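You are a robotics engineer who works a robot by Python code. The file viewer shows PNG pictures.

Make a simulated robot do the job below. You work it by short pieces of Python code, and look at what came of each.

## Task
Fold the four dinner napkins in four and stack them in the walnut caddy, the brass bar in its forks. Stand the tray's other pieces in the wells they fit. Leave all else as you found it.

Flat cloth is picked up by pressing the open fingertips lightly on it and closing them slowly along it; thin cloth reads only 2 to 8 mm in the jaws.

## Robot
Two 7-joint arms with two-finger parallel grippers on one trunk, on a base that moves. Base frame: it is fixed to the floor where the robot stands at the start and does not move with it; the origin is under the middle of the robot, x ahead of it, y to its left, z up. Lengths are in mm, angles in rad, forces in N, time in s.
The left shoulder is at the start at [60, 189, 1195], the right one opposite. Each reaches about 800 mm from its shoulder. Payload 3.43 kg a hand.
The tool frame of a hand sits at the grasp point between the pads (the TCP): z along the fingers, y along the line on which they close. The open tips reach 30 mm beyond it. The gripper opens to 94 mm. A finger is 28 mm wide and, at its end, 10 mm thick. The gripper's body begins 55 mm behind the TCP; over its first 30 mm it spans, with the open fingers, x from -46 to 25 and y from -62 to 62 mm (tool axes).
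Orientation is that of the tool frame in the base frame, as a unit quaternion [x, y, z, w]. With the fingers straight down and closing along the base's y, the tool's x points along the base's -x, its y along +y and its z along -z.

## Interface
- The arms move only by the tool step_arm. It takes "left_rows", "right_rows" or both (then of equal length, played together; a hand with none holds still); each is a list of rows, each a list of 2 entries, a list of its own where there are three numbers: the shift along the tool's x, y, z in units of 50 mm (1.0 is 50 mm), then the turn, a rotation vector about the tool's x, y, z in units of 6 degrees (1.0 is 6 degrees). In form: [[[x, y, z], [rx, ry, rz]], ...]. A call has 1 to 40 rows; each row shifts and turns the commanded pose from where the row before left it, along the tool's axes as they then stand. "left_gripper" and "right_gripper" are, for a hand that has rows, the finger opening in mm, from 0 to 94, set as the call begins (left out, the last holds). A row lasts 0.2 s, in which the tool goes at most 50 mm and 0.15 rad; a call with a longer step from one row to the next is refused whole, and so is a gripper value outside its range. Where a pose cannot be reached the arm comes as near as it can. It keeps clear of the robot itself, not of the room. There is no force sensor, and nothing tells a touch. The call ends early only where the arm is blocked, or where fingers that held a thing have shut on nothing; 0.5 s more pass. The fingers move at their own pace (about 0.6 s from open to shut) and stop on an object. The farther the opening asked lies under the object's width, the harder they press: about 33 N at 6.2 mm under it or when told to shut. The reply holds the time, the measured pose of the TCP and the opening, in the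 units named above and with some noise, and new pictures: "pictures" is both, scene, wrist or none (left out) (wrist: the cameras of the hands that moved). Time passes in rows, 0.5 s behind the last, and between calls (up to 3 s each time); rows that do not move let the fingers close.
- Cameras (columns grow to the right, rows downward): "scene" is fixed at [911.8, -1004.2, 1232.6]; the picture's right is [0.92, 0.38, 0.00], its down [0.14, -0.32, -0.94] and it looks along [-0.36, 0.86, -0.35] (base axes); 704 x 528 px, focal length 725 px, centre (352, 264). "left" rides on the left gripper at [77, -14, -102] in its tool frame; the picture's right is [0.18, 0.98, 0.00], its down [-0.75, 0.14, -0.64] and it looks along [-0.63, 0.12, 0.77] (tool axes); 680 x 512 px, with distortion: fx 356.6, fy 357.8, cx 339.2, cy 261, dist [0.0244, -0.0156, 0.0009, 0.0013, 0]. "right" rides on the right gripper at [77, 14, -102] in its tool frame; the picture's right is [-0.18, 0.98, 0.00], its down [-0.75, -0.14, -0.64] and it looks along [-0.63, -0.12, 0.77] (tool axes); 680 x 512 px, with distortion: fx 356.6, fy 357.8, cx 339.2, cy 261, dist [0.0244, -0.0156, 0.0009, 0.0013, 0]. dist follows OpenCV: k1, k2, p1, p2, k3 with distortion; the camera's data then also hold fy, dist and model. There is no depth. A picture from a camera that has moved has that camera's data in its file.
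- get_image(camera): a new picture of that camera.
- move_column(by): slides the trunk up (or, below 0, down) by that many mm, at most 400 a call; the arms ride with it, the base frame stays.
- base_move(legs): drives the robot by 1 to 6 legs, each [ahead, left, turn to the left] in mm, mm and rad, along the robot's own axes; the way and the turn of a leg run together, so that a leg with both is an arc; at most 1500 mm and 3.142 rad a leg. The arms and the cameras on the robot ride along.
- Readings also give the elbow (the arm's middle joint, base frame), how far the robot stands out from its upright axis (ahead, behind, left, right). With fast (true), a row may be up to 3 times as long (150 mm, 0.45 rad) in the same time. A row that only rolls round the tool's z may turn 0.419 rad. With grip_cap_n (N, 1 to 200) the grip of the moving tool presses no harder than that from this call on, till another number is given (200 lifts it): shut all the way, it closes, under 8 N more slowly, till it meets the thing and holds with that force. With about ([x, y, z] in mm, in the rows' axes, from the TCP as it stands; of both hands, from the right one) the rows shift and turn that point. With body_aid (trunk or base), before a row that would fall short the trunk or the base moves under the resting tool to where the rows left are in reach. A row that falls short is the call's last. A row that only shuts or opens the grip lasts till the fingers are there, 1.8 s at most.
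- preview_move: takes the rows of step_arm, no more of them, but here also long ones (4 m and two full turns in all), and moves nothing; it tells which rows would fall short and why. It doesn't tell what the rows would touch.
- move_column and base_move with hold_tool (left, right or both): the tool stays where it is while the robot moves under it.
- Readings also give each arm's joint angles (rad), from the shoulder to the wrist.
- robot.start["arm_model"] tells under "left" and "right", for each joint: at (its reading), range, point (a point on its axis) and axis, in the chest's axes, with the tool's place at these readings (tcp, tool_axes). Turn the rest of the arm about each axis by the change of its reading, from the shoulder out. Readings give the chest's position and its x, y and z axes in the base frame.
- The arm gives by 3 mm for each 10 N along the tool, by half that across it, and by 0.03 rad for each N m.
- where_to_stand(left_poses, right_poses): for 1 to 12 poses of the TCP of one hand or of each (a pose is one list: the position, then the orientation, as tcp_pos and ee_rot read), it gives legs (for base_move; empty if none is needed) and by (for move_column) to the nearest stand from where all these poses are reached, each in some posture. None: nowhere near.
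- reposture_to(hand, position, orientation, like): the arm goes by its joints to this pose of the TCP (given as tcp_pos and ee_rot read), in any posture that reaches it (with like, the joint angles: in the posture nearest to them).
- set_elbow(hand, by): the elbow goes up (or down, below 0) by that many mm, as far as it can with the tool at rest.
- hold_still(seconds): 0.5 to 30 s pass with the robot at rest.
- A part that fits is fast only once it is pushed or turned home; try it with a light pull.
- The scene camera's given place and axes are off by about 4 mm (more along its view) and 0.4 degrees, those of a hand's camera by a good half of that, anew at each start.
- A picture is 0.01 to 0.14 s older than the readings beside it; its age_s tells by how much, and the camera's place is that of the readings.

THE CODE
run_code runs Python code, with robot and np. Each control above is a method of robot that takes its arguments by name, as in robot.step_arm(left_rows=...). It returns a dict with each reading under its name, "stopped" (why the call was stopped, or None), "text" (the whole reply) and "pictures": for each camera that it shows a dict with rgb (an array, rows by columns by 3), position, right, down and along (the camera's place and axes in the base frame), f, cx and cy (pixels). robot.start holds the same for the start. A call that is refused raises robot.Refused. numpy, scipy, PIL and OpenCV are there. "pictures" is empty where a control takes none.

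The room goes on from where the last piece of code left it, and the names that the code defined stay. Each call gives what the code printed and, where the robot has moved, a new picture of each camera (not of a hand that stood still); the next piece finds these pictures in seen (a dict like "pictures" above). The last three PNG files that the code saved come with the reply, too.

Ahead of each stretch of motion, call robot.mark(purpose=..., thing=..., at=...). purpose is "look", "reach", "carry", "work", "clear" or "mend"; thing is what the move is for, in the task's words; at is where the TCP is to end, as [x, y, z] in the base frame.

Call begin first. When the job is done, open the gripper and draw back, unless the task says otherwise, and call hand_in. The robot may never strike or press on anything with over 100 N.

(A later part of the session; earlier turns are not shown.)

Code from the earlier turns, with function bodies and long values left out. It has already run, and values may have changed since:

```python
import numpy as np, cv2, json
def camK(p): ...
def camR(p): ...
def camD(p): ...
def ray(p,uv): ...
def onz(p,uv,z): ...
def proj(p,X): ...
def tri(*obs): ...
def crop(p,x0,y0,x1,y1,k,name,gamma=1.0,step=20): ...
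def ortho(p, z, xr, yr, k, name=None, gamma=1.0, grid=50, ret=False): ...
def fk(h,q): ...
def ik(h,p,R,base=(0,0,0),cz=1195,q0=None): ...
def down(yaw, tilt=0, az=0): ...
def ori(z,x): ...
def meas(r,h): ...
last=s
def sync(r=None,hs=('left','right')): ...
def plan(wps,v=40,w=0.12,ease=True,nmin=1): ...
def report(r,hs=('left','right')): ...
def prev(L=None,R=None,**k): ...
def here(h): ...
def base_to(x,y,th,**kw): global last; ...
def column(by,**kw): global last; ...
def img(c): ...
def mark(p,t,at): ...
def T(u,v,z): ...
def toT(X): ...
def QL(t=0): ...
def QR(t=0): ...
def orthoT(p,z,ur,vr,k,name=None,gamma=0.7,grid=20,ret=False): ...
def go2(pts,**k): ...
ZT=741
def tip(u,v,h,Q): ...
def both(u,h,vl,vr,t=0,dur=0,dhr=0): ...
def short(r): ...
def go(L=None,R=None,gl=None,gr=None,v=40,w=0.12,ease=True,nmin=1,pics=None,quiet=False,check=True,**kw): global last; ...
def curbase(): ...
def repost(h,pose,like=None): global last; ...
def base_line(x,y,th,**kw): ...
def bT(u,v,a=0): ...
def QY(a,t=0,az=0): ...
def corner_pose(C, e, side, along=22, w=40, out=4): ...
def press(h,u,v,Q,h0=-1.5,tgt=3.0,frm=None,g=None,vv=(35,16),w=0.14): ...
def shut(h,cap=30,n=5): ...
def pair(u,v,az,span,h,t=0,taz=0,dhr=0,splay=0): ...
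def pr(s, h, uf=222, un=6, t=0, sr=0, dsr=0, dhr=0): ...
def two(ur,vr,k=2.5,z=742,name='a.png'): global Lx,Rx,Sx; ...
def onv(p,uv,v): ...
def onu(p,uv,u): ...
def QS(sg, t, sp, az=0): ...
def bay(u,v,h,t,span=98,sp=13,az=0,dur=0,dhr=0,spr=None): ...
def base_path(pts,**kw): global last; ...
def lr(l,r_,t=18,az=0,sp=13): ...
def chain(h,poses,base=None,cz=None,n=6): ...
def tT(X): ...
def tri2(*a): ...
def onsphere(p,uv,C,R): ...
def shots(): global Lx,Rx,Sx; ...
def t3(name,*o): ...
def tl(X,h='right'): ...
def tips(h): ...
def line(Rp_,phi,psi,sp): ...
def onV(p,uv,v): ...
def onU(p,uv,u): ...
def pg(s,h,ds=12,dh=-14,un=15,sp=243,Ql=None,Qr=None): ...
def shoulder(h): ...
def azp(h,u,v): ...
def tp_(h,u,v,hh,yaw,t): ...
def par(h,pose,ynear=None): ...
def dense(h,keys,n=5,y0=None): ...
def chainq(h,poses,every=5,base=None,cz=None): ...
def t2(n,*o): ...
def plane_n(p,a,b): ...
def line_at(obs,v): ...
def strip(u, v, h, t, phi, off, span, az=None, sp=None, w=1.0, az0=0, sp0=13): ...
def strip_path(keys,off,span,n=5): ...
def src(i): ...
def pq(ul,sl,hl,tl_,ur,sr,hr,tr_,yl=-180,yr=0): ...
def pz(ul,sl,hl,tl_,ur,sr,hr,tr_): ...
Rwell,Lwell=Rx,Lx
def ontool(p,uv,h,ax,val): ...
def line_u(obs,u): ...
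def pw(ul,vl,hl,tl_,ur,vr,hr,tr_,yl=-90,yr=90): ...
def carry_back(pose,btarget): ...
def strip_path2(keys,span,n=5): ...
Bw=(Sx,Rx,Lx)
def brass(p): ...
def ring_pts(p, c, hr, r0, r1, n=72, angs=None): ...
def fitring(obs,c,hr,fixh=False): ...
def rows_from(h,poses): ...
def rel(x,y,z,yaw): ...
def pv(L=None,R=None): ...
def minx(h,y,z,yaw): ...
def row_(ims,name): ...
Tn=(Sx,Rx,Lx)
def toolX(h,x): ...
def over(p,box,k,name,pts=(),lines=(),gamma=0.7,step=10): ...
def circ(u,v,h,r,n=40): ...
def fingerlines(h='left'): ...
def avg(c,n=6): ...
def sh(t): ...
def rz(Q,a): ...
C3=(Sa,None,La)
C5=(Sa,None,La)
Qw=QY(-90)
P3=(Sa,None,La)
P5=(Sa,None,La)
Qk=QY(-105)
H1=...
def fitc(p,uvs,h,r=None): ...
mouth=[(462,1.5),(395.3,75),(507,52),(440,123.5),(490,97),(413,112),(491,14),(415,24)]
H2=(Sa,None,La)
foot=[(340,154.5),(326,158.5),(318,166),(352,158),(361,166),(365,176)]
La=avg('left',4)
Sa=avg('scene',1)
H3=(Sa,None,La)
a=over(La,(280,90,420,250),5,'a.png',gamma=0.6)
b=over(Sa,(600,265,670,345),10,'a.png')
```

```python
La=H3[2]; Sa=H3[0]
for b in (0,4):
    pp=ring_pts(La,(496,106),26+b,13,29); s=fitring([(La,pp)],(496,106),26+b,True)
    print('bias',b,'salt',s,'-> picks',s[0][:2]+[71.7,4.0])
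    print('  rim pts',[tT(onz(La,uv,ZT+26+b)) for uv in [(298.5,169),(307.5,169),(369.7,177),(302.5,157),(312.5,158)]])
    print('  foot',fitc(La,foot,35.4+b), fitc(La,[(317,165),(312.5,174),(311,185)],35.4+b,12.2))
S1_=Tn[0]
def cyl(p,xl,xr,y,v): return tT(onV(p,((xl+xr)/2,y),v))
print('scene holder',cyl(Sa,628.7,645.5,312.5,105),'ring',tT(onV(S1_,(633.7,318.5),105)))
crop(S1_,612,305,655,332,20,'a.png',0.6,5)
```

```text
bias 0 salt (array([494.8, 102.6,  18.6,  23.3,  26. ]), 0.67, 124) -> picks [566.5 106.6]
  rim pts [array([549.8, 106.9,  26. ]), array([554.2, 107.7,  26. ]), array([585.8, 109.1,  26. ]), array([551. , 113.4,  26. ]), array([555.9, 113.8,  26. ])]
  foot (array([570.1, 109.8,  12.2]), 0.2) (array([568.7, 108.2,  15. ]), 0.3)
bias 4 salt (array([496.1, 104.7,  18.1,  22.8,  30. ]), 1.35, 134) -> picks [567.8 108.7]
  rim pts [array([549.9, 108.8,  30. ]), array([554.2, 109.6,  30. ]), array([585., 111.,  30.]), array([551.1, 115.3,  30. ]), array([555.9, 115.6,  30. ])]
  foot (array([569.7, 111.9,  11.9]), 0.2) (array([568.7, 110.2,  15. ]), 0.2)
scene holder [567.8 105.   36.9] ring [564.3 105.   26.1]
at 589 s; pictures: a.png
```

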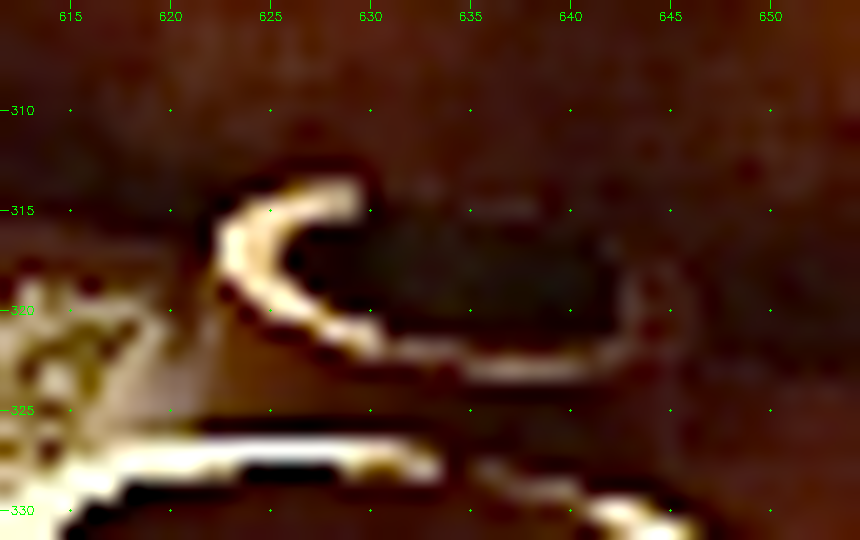

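```python
an=np.radians(np.arange(-125,126,5))
for b in (0,4):
    pp=ring_pts(La,(496,105),26+b,13,29,angs=an); print(fitring([(La,pp)],(496,106),26+b,True))
for nm,p in (('Tn',Tn[2]),('Bw1',Bw[1]),('Rwell',Rwell),('P3',P3[2]),('C3',C3[2])):
    o={}
    for w,c,r in (('picks',(568,110),16),('salt',(496,106),21),('vase',(577,46),28)):
        if nm in('Bw1','Rwell'): c=(c[0]+1,c[1]-10)
        pp=ring_pts(p,c,28,r-7,r+7,angs=an if w!='picks' else None)
        if len(pp)>8: o[w]=fitring([(p,pp)],c,28,True)
    print(nm,{k:(v[0][:4],v[1]) for k,v in o.items()})
print('vase far edge',tT(onz(La,(335,304.5),ZT+30)))
over(La,(290,280,380,320),10,'a.png',gamma=0.6);
```

```text
(array([494.9, 102.5,  18.5,  23.2,  26. ]), 0.34, 102)
(array([496.3, 104.6,  18.1,  22.7,  30. ]), 0.34, 102)
Tn {'picks': (array([567.8, 111.9,  13.7,  17.9]), 0.06), 'salt': (array([496.6, 107.1,  18.3,  22.5]), 0.07), 'vase': (array([576.3,  48.7,  25.4,  29.6]), 0.09)}
Bw1 {'picks': (array([567.8,  97.8,  13.2,  17.2]), 0.1), 'salt': (array([497.6,  94.5,  18.2,  22.2]), 0.09), 'vase': (array([575.2,  35.6,  25.2,  29.1]), 0.08)}
Rwell {'picks': (array([568.2,  97.3,  13.1,  17.2]), 0.07), 'salt': (array([498.1,  94. ,  18.2,  22.2]), 0.08), 'vase': (array([ 900664.9,  956316.8, 1313233.5, 1313230.5]), 6.17)}
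P3 {'picks': (array([570.5, 109.6,  13.6,  18. ]), 0.08), 'salt': (array([497.9, 105.2,  18.7,  22.9]), 0.05), 'vase': (array([578.9,  45.4,  25.9,  30.4]), 0.14)}
C3 {'picks': (array([566.6, 109.9,  13.2,  18. ]), 0.26), 'salt': (array([495.5, 105.4,  18.1,  22.4]), 0.09), 'vase': (array([575.6,  46.8,  25.4,  29.9]), 0.24)}
vase far edge [584.2  17.8  30. ]
at 589 s; pictures: a.png
```

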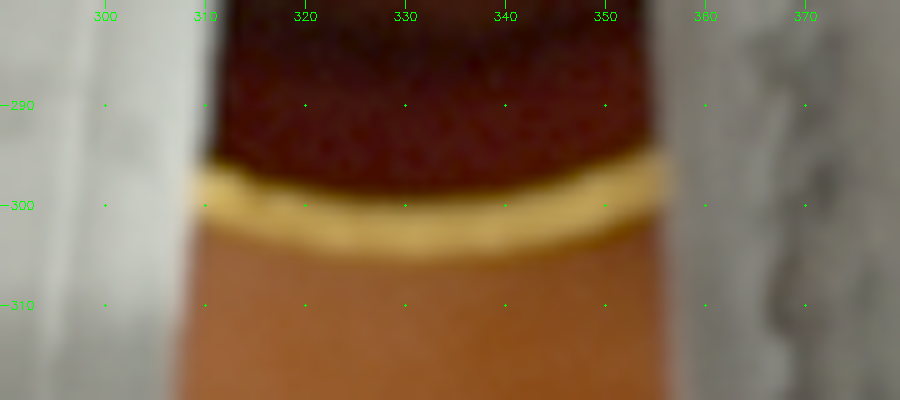

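```python
go(L=[tip(568.1,108.1,54.5,Qw),tip(568.1,108.1,45.5,Qw)],v=[4,4.5],ease=False)
La=avg('left',4); Sa=avg('scene',1); H4=(Sa,None,La)
a=over(La,(280,110,420,280),5,'a.png',gamma=0.6)
b=over(Sa,(600,265,670,345),10,'a.png'); row_([a,b],'a.png')
```

```text
left pos [925.2  88.7 816.1] err [-0.3  0.2 -0.4] aerr 0.004 grip 22.9 q [0.077, 0.972, 0.449, 1.138, 0.0, 0.579, -1.407]
at 591 s; pictures: scene, left, a.png
```

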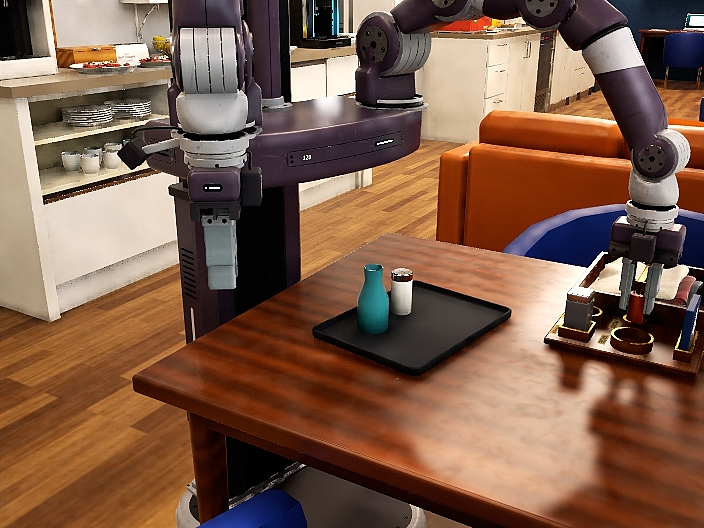

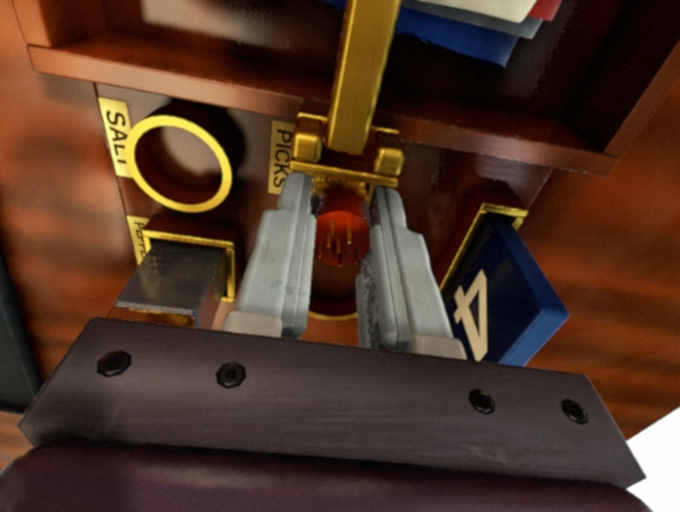

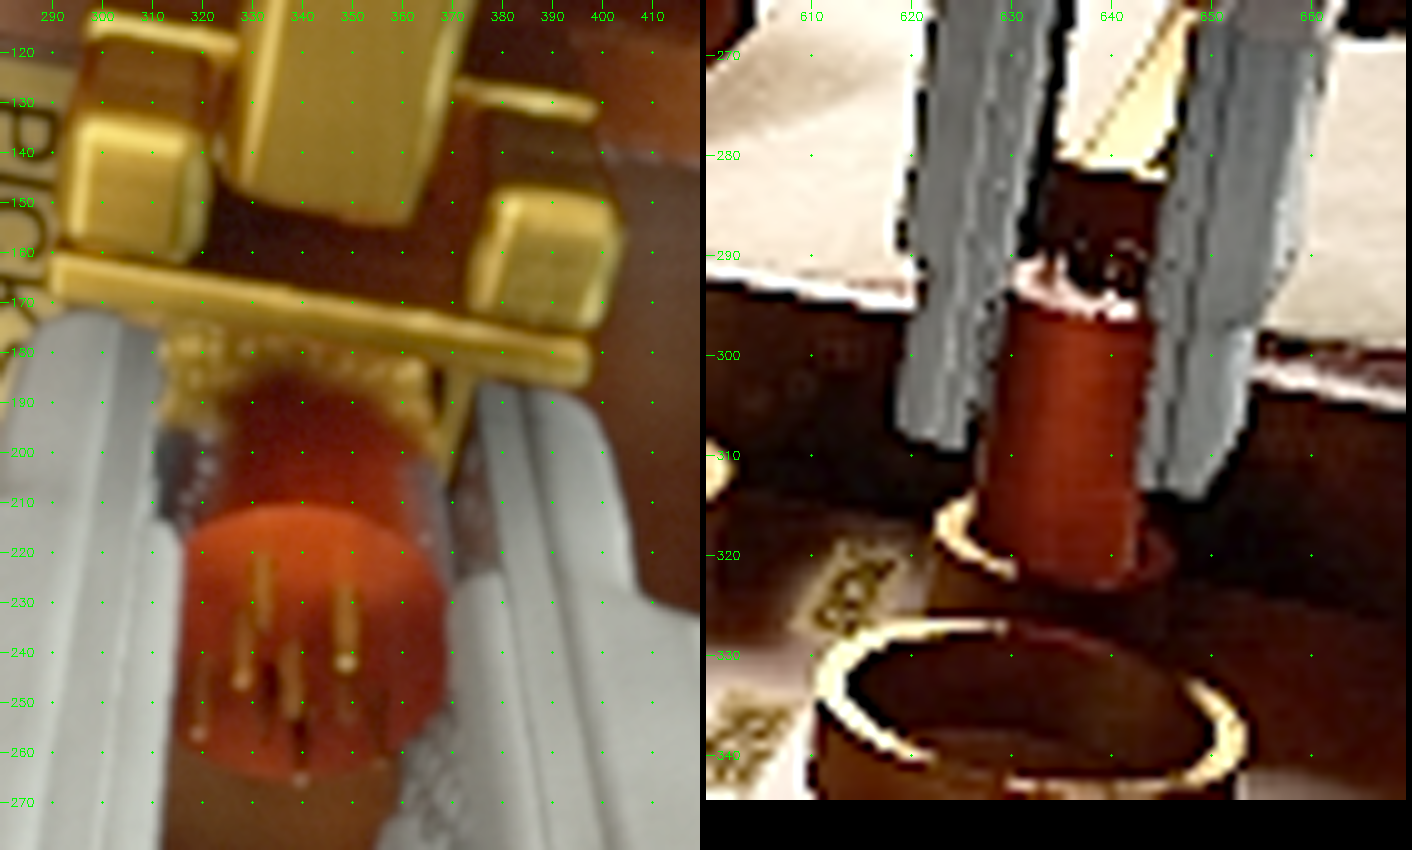

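```python
go(L=[tip(568.1,108.1,34.8,Qw)],v=5,ease=False)
La=avg('left',2); Sa=avg('scene',1); H5=(Sa,None,La)
a=over(La,(280,110,420,280),5,'a.png',gamma=0.6)
b=over(Sa,(600,265,670,345),10,'a.png'); row_([a,b],'a.png')
```

```text
left pos [925.7  88.9 807.3] err [0.2 0.4 1.5] aerr 0.004 grip 22.9 q [0.077, 1.0, 0.447, 1.119, -0.002, 0.572, -1.405]
at 591 s; pictures: scene, left, a.png
```

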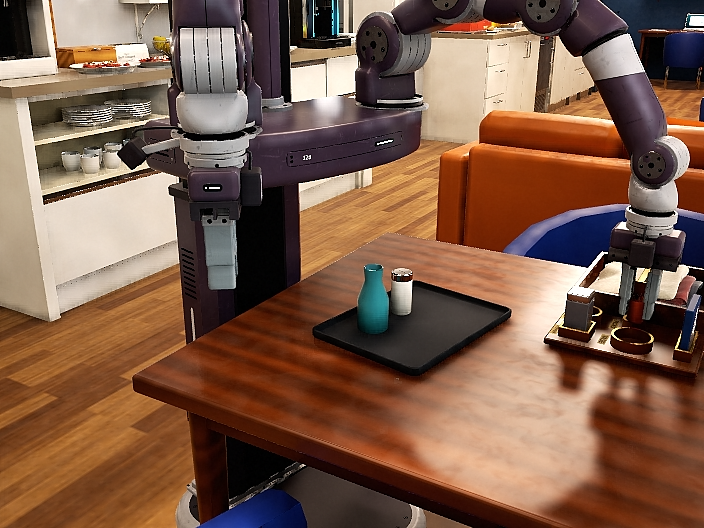

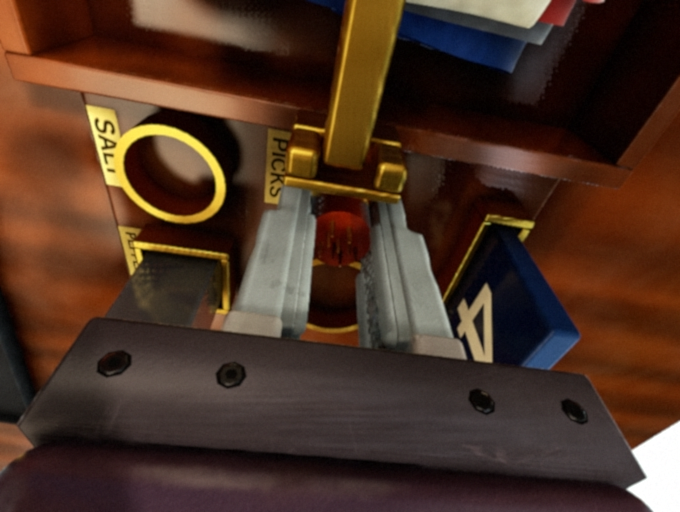

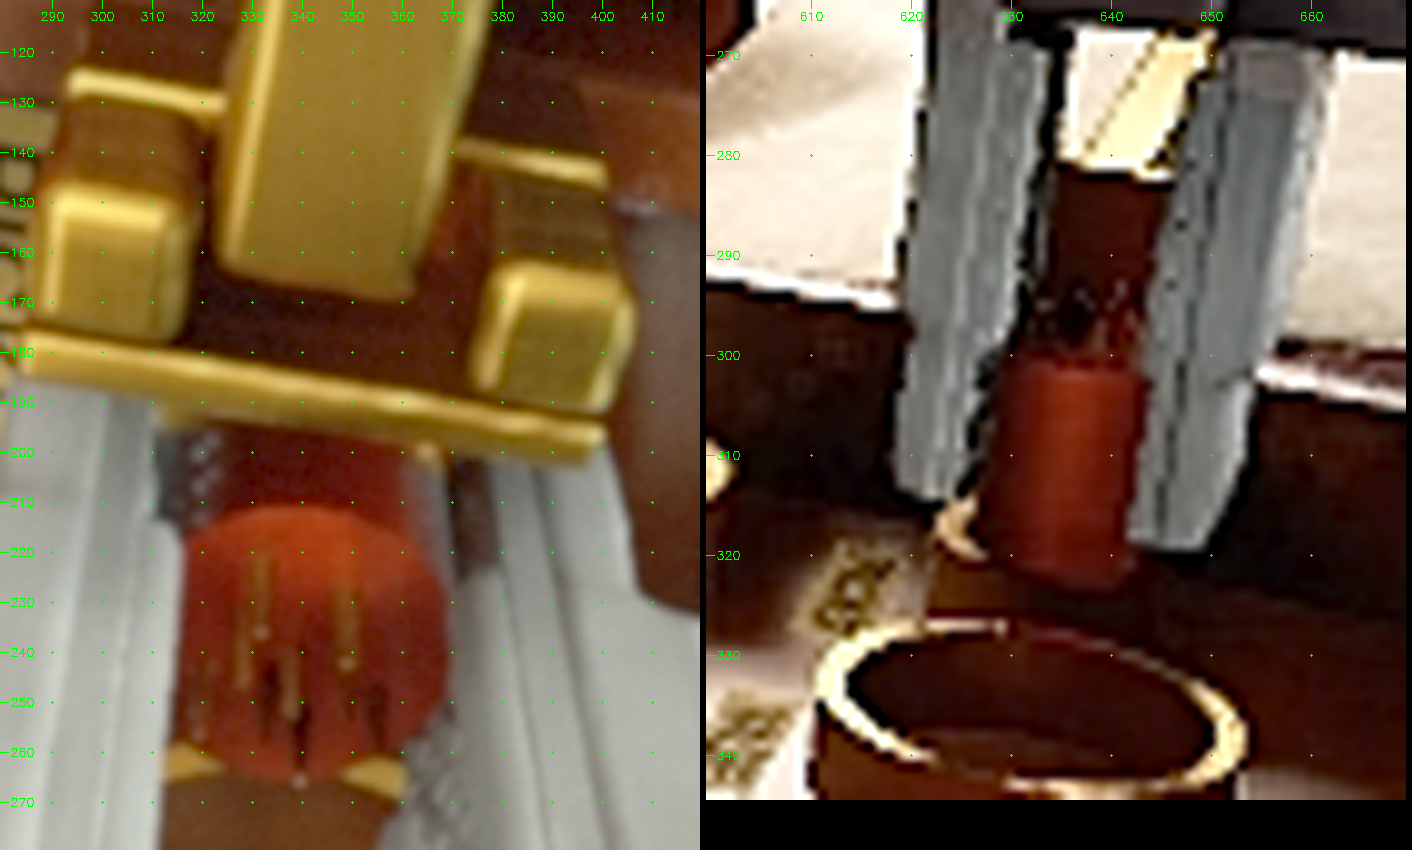

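```python
ps=np.array([227,0.])
path=[tip(568,107.5,90,Qw),tip(525,100,112,Qw),tip(330,35,116,QY(-101)),tip(245,6,108,Qk),tip(*ps,94,Qk)]
t=pv(L=path+[tip(*ps,33,Qk),tip(*ps,55,Qk),tip(270,15,80,Qk)])['text']; print(sh(t))
if sh(t)=='ok':
    mark('clear','toothpick holder',path[0][0])
    go(L=here('left'),gl=40,nmin=1,ease=False,check=False,quiet=True); print(last['left_grip_width'])
    go(L=[path[0]],v=22,ease=False,quiet=True)
    mark('reach','salt',tip(*ps,33,Qk)[0])
    go(L=path[1:],gl=54,v=[32,40,34,18])
    La=avg('left',4); Sa=avg('scene',1); A1=(Sa,None,La)
    over(La,(270,90,430,250),5,'a.png',gamma=0.6);
```

```text
ok
40.0
left pos [572.4  27.4 864.3] err [-0.5 -0.6 -0.7] aerr 0.008 grip 54.0 q [-0.742, 0.106, 1.037, 1.948, -0.049, 0.045, -0.792]
at 596 s; pictures: scene, left, a.png
```

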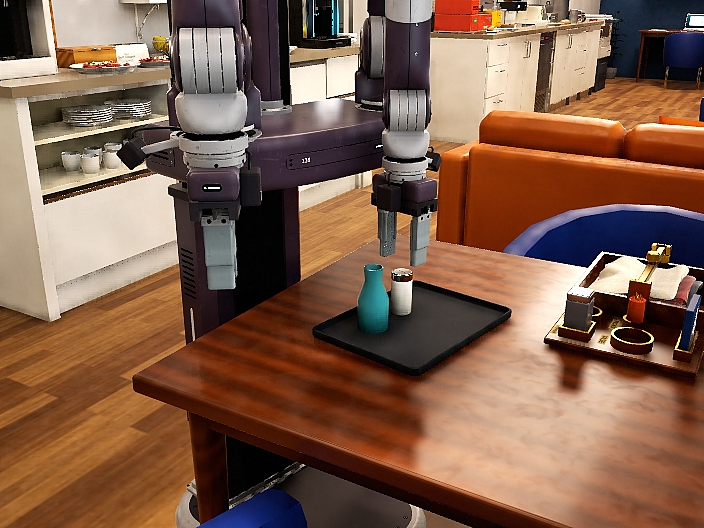

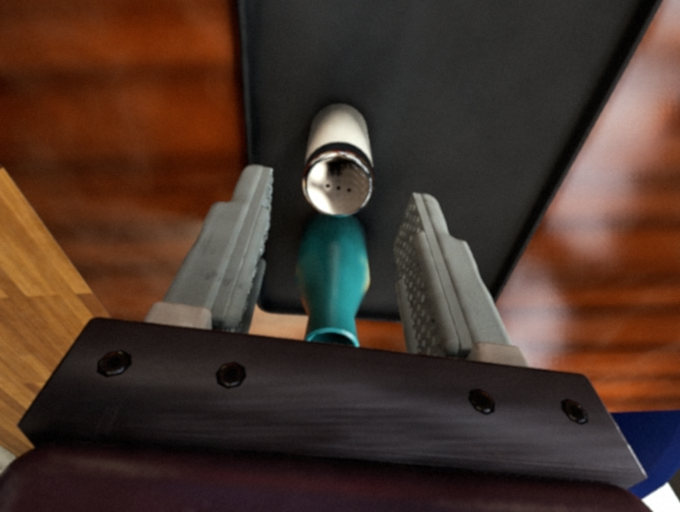

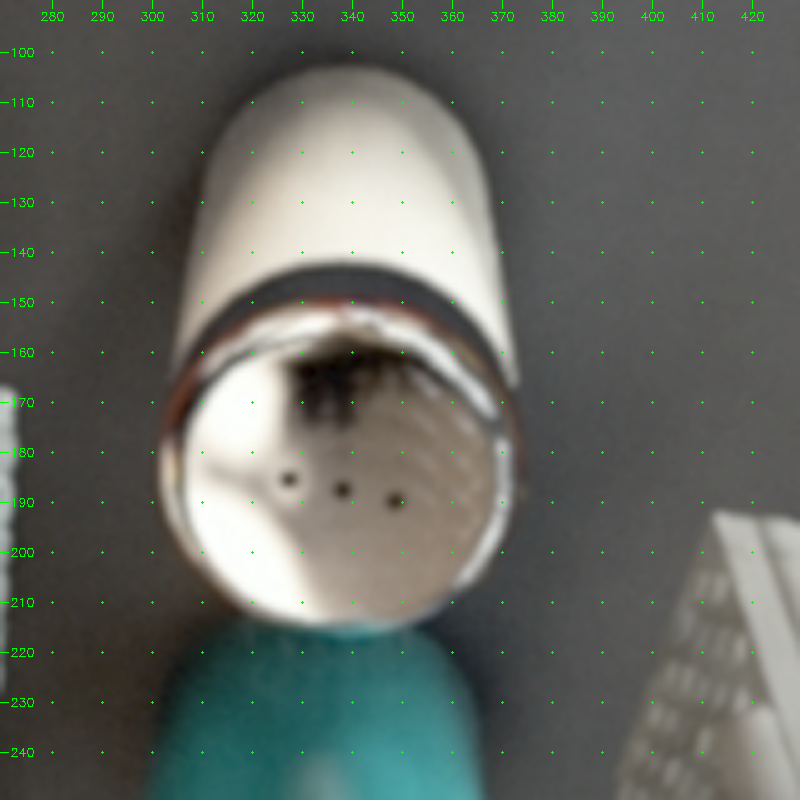

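```python
La=A1[2]
s1=tT(onz(La,(338,187.5),ZT+77)); sf=fitc(La,[(339,102.3),(322,107),(313,117),(356,107.5),(364.5,117.5)],4)
print(s1,sf)
c=(s1[:2]+sf[0][:2])/2+np.array([-0.85+0.5,0.25+0.5]); print(c)
assert np.linalg.norm(c-ps)<5
go(L=[tip(*c,76,Qk),tip(*c,34,Qk)],v=[14,20])
shut('left',18,5)
La=avg('left',4); Sa=avg('scene',1); A2=(Sa,None,La)
over(La,(280,110,420,320),4,'a.png',gamma=0.6);
```

```text
[225.2  -1.8  77. ] (array([225.5,  -3.9,  18.4]), 0.1)
[225.   -2.1]
left pos [570.5  25.8 804.6] err [-0.1 -0.4 -0.4] aerr 0.000 grip 54.0 q [-0.747, 0.246, 1.225, 1.703, -0.017, -0.035, -0.824]
left pos [571.4  25.8 804.9] err [ 0.8 -0.4 -0.1] aerr 0.003 grip 33.7 q [-0.745, 0.246, 1.223, 1.703, -0.017, -0.033, -0.826]
at 600 s; pictures: scene, left, a.png
```

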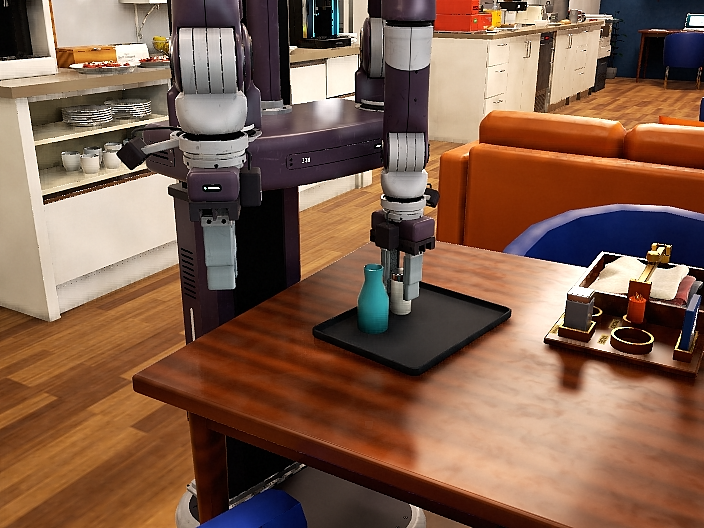

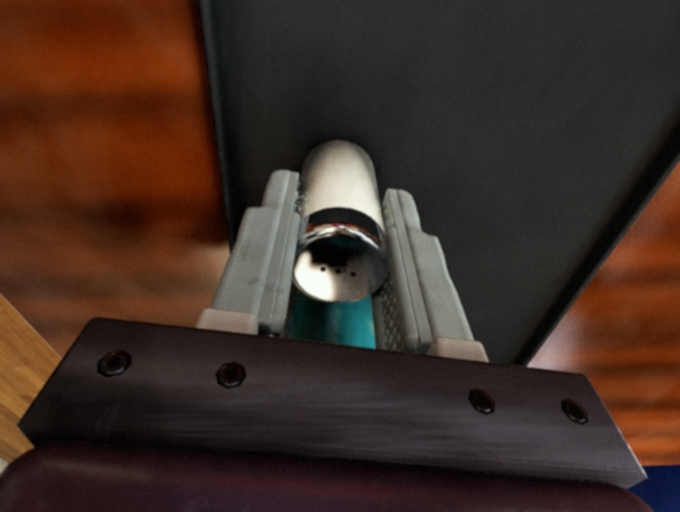

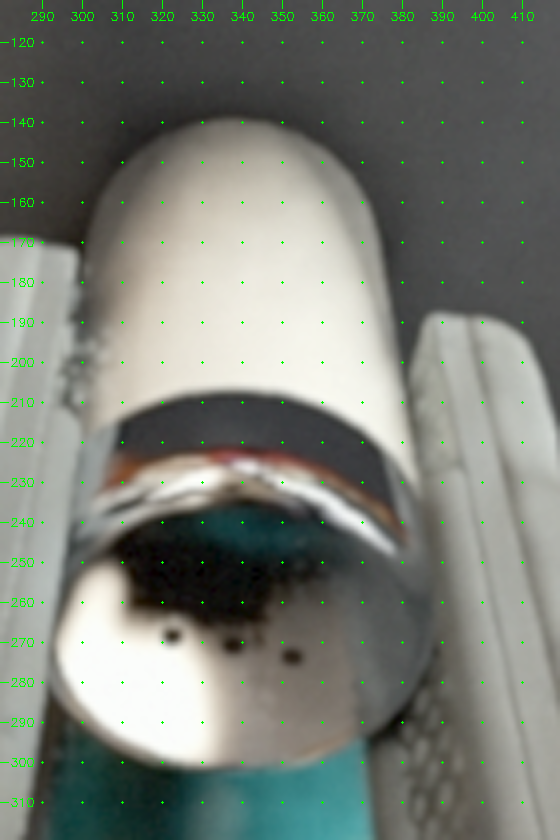

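```python
sfoot=[(338,139),(320,143),(308,152),(302,163),(355,143),(367,153),(372.5,165)]
print(fitc(A2[2],sfoot,4),fitc(A2[2],sfoot,8),tT(meas(last,'left')[0]))
mark('carry','salt',tip(496.5,105,41,Qw)[0])
go(L=[tip(227,0,56,Qk),tip(265,25,80,QY(-103)),tip(410,92,86,QY(-95)),tip(480,104,77,Qw),tip(497,105,65.5,Qw)],v=[16,28,40,30,16])
La=avg('left',4); Sa=avg('scene',1); A3=(Sa,None,La)
a=over(La,(280,90,420,250),5,'a.png',gamma=0.6)
b=over(Sa,(555,255,625,335),10,'a.png'); row_([a,b],'a.png')
```

```text
(array([223.9,  -3.8,  18. ]), 0.1) (array([224.1,  -1.8,  17.6]), 0.1) [225.8  -2.4  63.9]
left pos [855.1  94.6 835.9] err [ 0.4 -0.5 -0.6] aerr 0.007 grip 33.7 q [0.038, 0.555, 0.904, 1.19, 0.0, 0.492, -1.372]
at 602 s; pictures: scene, left, a.png
```

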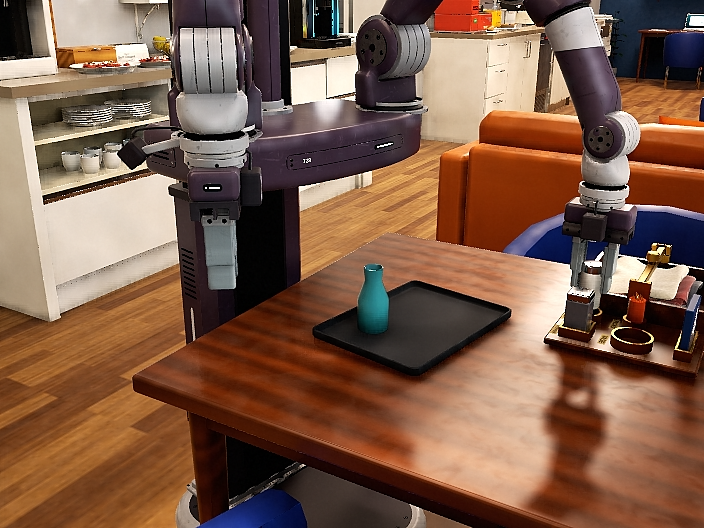

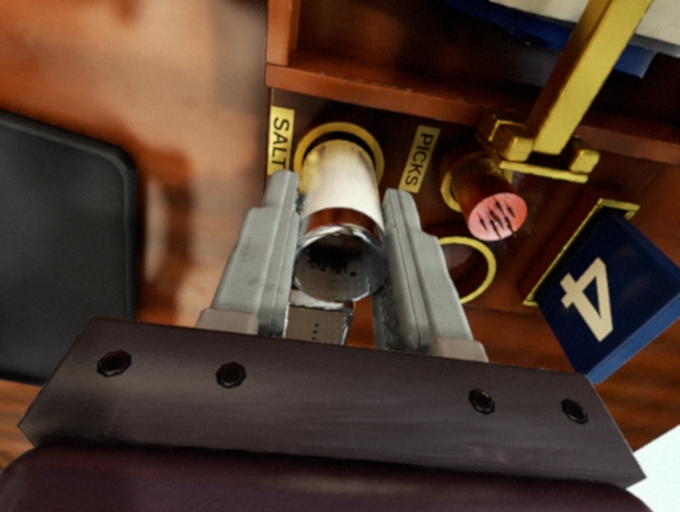

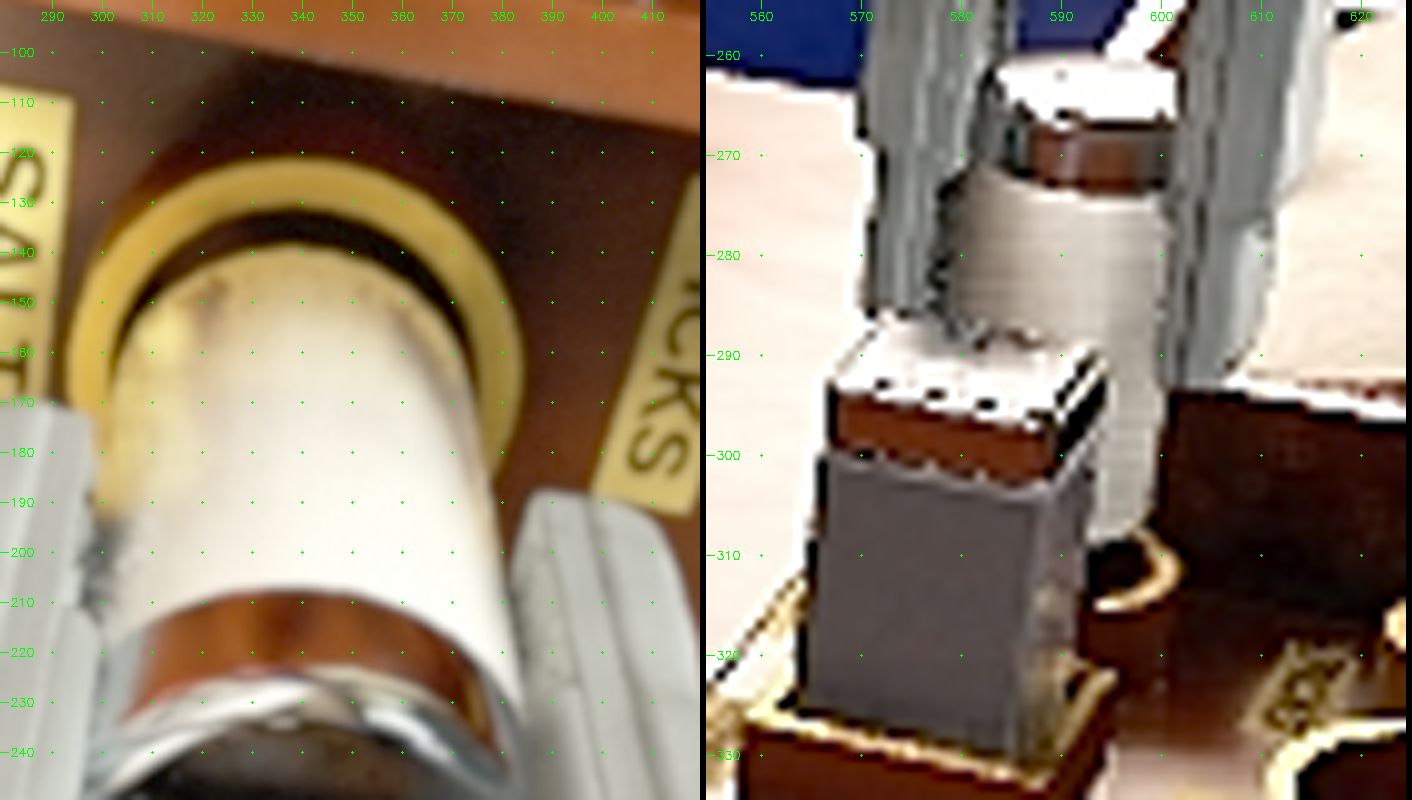

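```python
La=A3[2]
ft=[(338,138),(320,142.5),(308,151.5),(302,163),(355,142.3),(367,152.5),(373,165)]
ro=[(339,120.7),(315,126),(300,139),(293,160),(362,126),(378,142),(384.3,163),(382,178)]
ri=[(339,131.3),(320,135.7),(308,145.5),(302,158),(357,135.5),(369,146),(374.5,160)]
for b in (0,4):
    print(b,'foot',fitc(La,ft,35+b),'outer',fitc(La,ro,26+b),'inner',fitc(La,ri,26+b))
print(tT(meas(last,'left')[0]))
```

```text
0 foot (array([496.4, 103.4,  18. ]), 0.2) outer (array([497. , 103. ,  23.5]), 0.2) inner (array([497. , 102.5,  19. ]), 0.1)
4 foot (array([496.1, 105.4,  17.6]), 0.2) outer (array([496.7, 104.9,  23. ]), 0.2) inner (array([496.7, 104.3,  18.6]), 0.1)
[497.5 104.5  94.9]
at 602 s; pictures: none, as the robot has not moved
```

```python
go(L=[tip(497.5,104.3,59,Qw),tip(497.5,104.3,51.5,Qw)],v=[5,4.5],ease=False)
La=avg('left',3); Sa=avg('scene',1); A4=(Sa,None,La)
a=over(La,(280,110,420,290),5,'a.png',gamma=0.6)
b=over(Sa,(555,255,625,335),10,'a.png'); row_([a,b],'a.png')
```

```text
left pos [856.   93.8 821.6] err [ 0.9 -0.6 -0.9] aerr 0.007 grip 33.7 q [0.038, 0.6, 0.904, 1.162, 0.002, 0.475, -1.372]
at 603 s; pictures: scene, left, a.png
```

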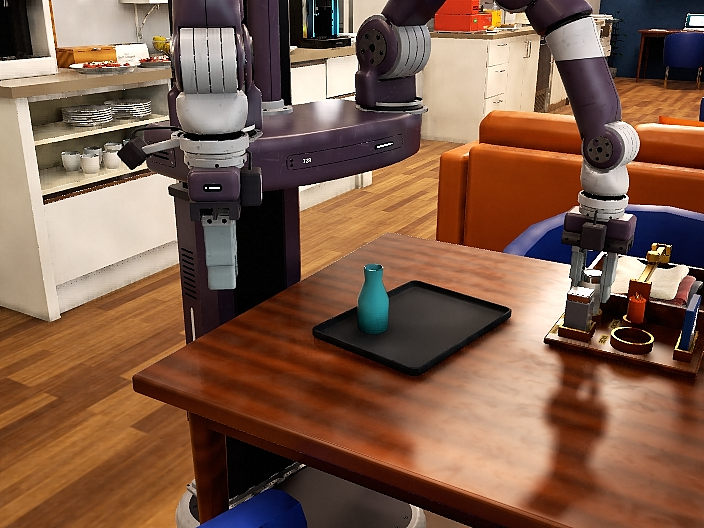

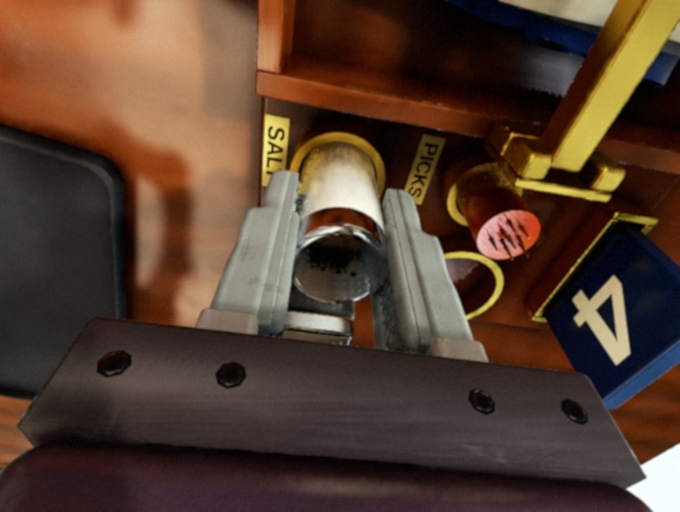

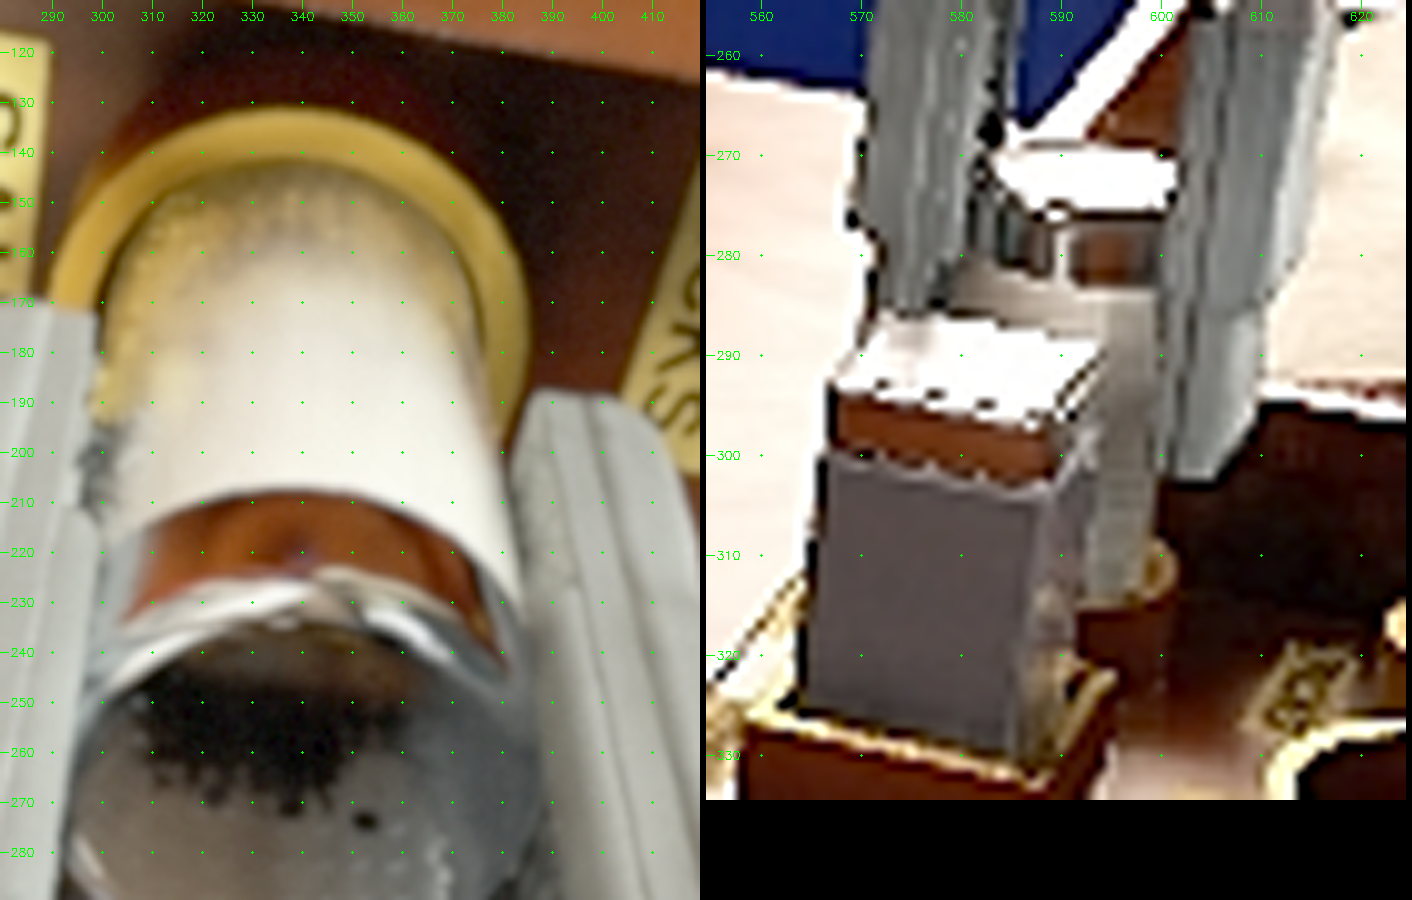

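```python
pvs=np.array([218,-78.])
path=[tip(497.4,104.3,100,Qw),tip(455,80,122,QY(-93)),tip(300,-25,135,QY(-102)),tip(232,-69,130,Qk),tip(*pvs,116,Qk)]
t=pv(L=path+[tip(*pvs,36,Qk),tip(*pvs,60,Qk),tip(270,-60,90,Qk)])['text']; print(sh(t))
go(L=[tip(497.2,104.3,40.2,Qw)],v=5,ease=False)
A5=(img('scene'),None,img('left'))
dz=meas(last,'left')[0][2]-30-ZT; print('tips at',dz)
if sh(t)=='ok' and dz<43:
    mark('clear','salt',path[0][0])
    go(L=here('left'),gl=50,nmin=1,ease=False,check=False,quiet=True); print(last['left_grip_width'])
    go(L=[path[0]],v=24,ease=False,quiet=True)
    mark('reach','vase',tip(*pvs,36,Qk)[0])
    go(L=path[1:],gl=70,v=[32,40,34,18])
    La=avg('left',4); Sa=avg('scene',1); V1=(Sa,None,La)
    over(La,(270,60,430,260),5,'a.png',gamma=0.6);
```

```text
ok
left pos [855.5  94.  812.6] err [ 0.7 -0.4  1.4] aerr 0.006 grip 33.7 q [0.038, 0.63, 0.904, 1.147, 0.0, 0.461, -1.372]
tips at 41.60000000000002
49.6
left pos [553.7 -47.9 886.9] err [ 0.4  0.1 -0.1] aerr 0.003 grip 69.6 q [-0.913, 0.056, 1.096, 1.658, -0.005, 0.332, -0.674]
at 609 s; pictures: scene, left, a.png
```

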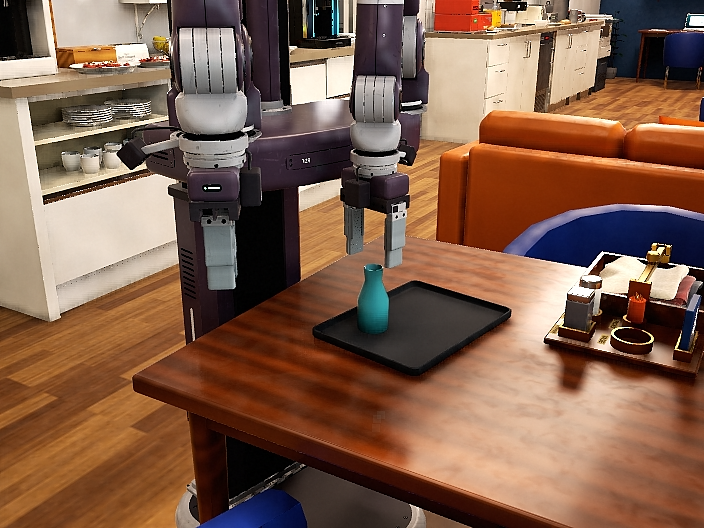

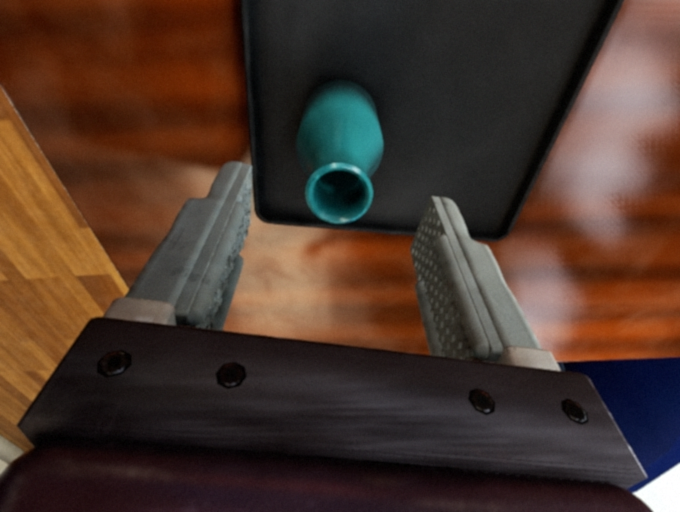

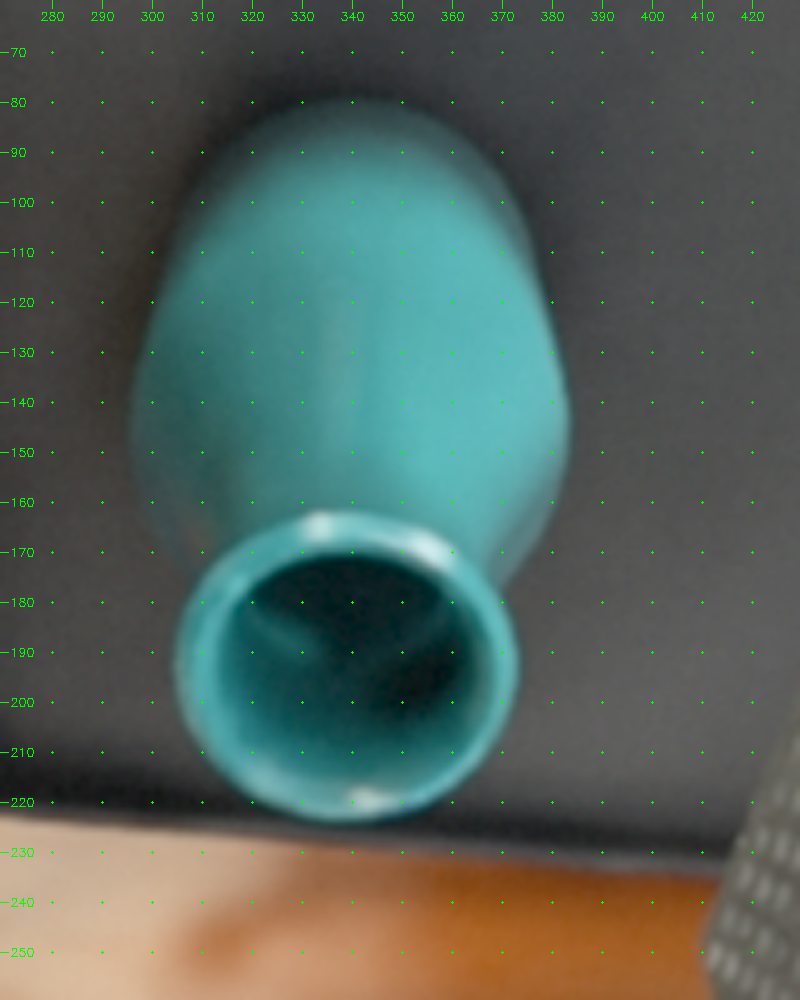

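```python
La=V1[2]
m=[(338,161.7),(304.3,193),(373.5,192),(339,224),(314,171.5),(364,171),(314,214.5),(363,215)]
for h in (106,110): print(h,fitc(La,m,h))
vf=fitc(La,[(342,78.7),(322,84),(310,94),(360,84),(371.5,96)],7); print(vf)
c=fitc(La,m,109)[0][:2]+np.array([-0.85,0.25]); print(c)
assert np.linalg.norm(c-pvs)<5
go(L=[tip(*c,90,Qk),tip(*c,36,Qk)],v=[18,22])
shut('left',16,5)
La=avg('left',4); Sa=avg('scene',1); V2=(Sa,None,La)
a=over(La,(260,90,430,340),4,'a.png',gamma=0.6)
b=over(Sa,(335,225,415,340),8,'a.png'); row_([a,b],'a.png')
```

```text
106 (array([217.2, -79. ,  15.6]), 0.1)
110 (array([217.4, -76.8,  15.2]), 0.1)
(array([217.9, -79.3,  24.9]), 0.2)
[216.5 -77. ]
left pos [552.1 -47.6 806.7] err [ 0.2 -0.7 -0.3] aerr 0.003 grip 69.6 q [-0.915, 0.288, 1.222, 1.452, 0.009, 0.18, -0.686]
left pos [552.3 -47.1 807.2] err [ 0.4 -0.2  0.2] aerr 0.003 grip 47.7 q [-0.915, 0.284, 1.222, 1.456, 0.005, 0.176, -0.682]
at 612 s; pictures: scene, left, a.png
```

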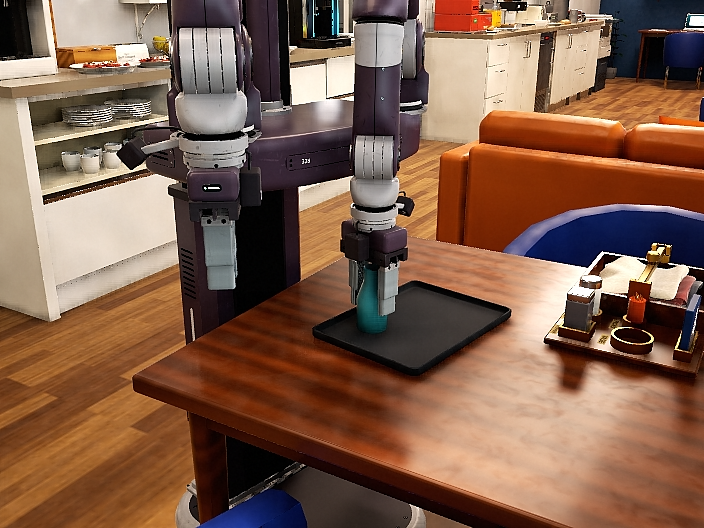

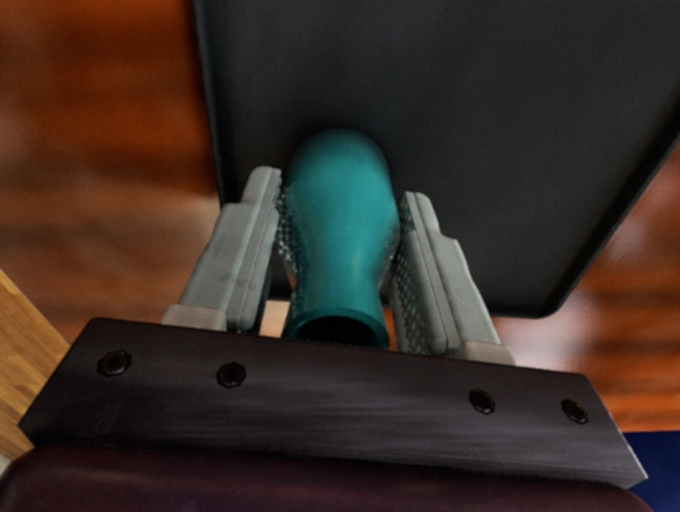

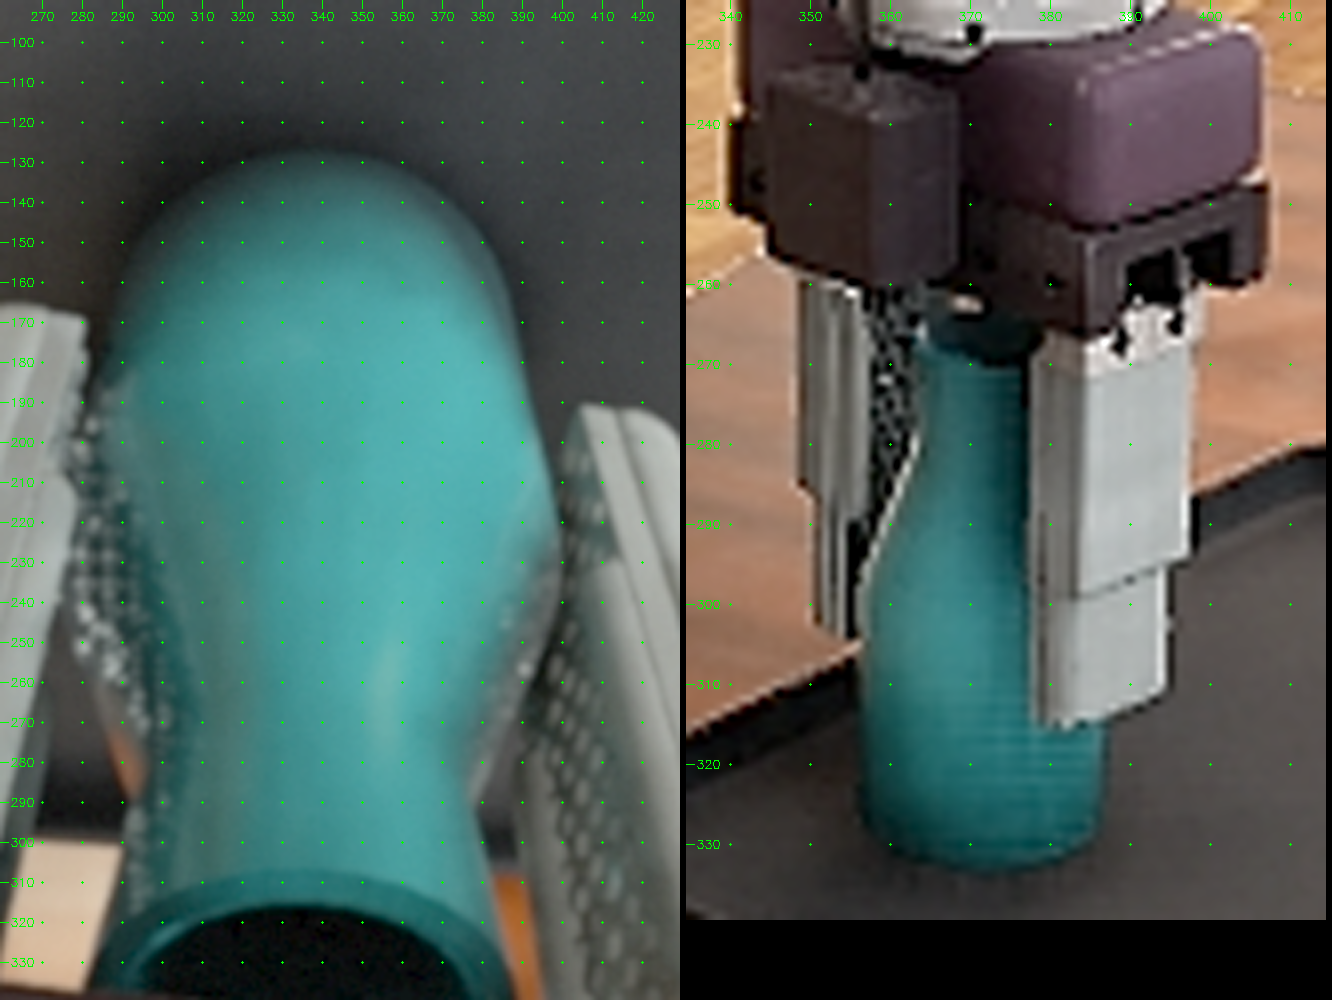

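```python
mark('carry','vase',tip(577.5,46,44,Qw)[0])
go(L=[tip(219,-76,58,Qk),tip(270,-69,85,QY(-103)),tip(470,-32,96,QY(-94)),tip(555,4,94,Qw),tip(575,39,80,Qw),tip(577.5,46,68,Qw)],v=[16,28,40,32,22,14])
La=avg('left',4); Sa=avg('scene',1); V3=(Sa,None,La)
a=over(La,(260,90,420,250),5,'a.png',gamma=0.6)
b=over(Sa,(598,285,668,365),10,'a.png'); row_([a,b],'a.png')
```

```text
left pos [927.8  25.4 837.8] err [ 1.4 -0.3 -1.2] aerr 0.008 grip 47.7 q [-0.042, 0.895, 0.651, 0.824, 0.007, 0.771, -1.297]
at 616 s; pictures: scene, left, a.png
```

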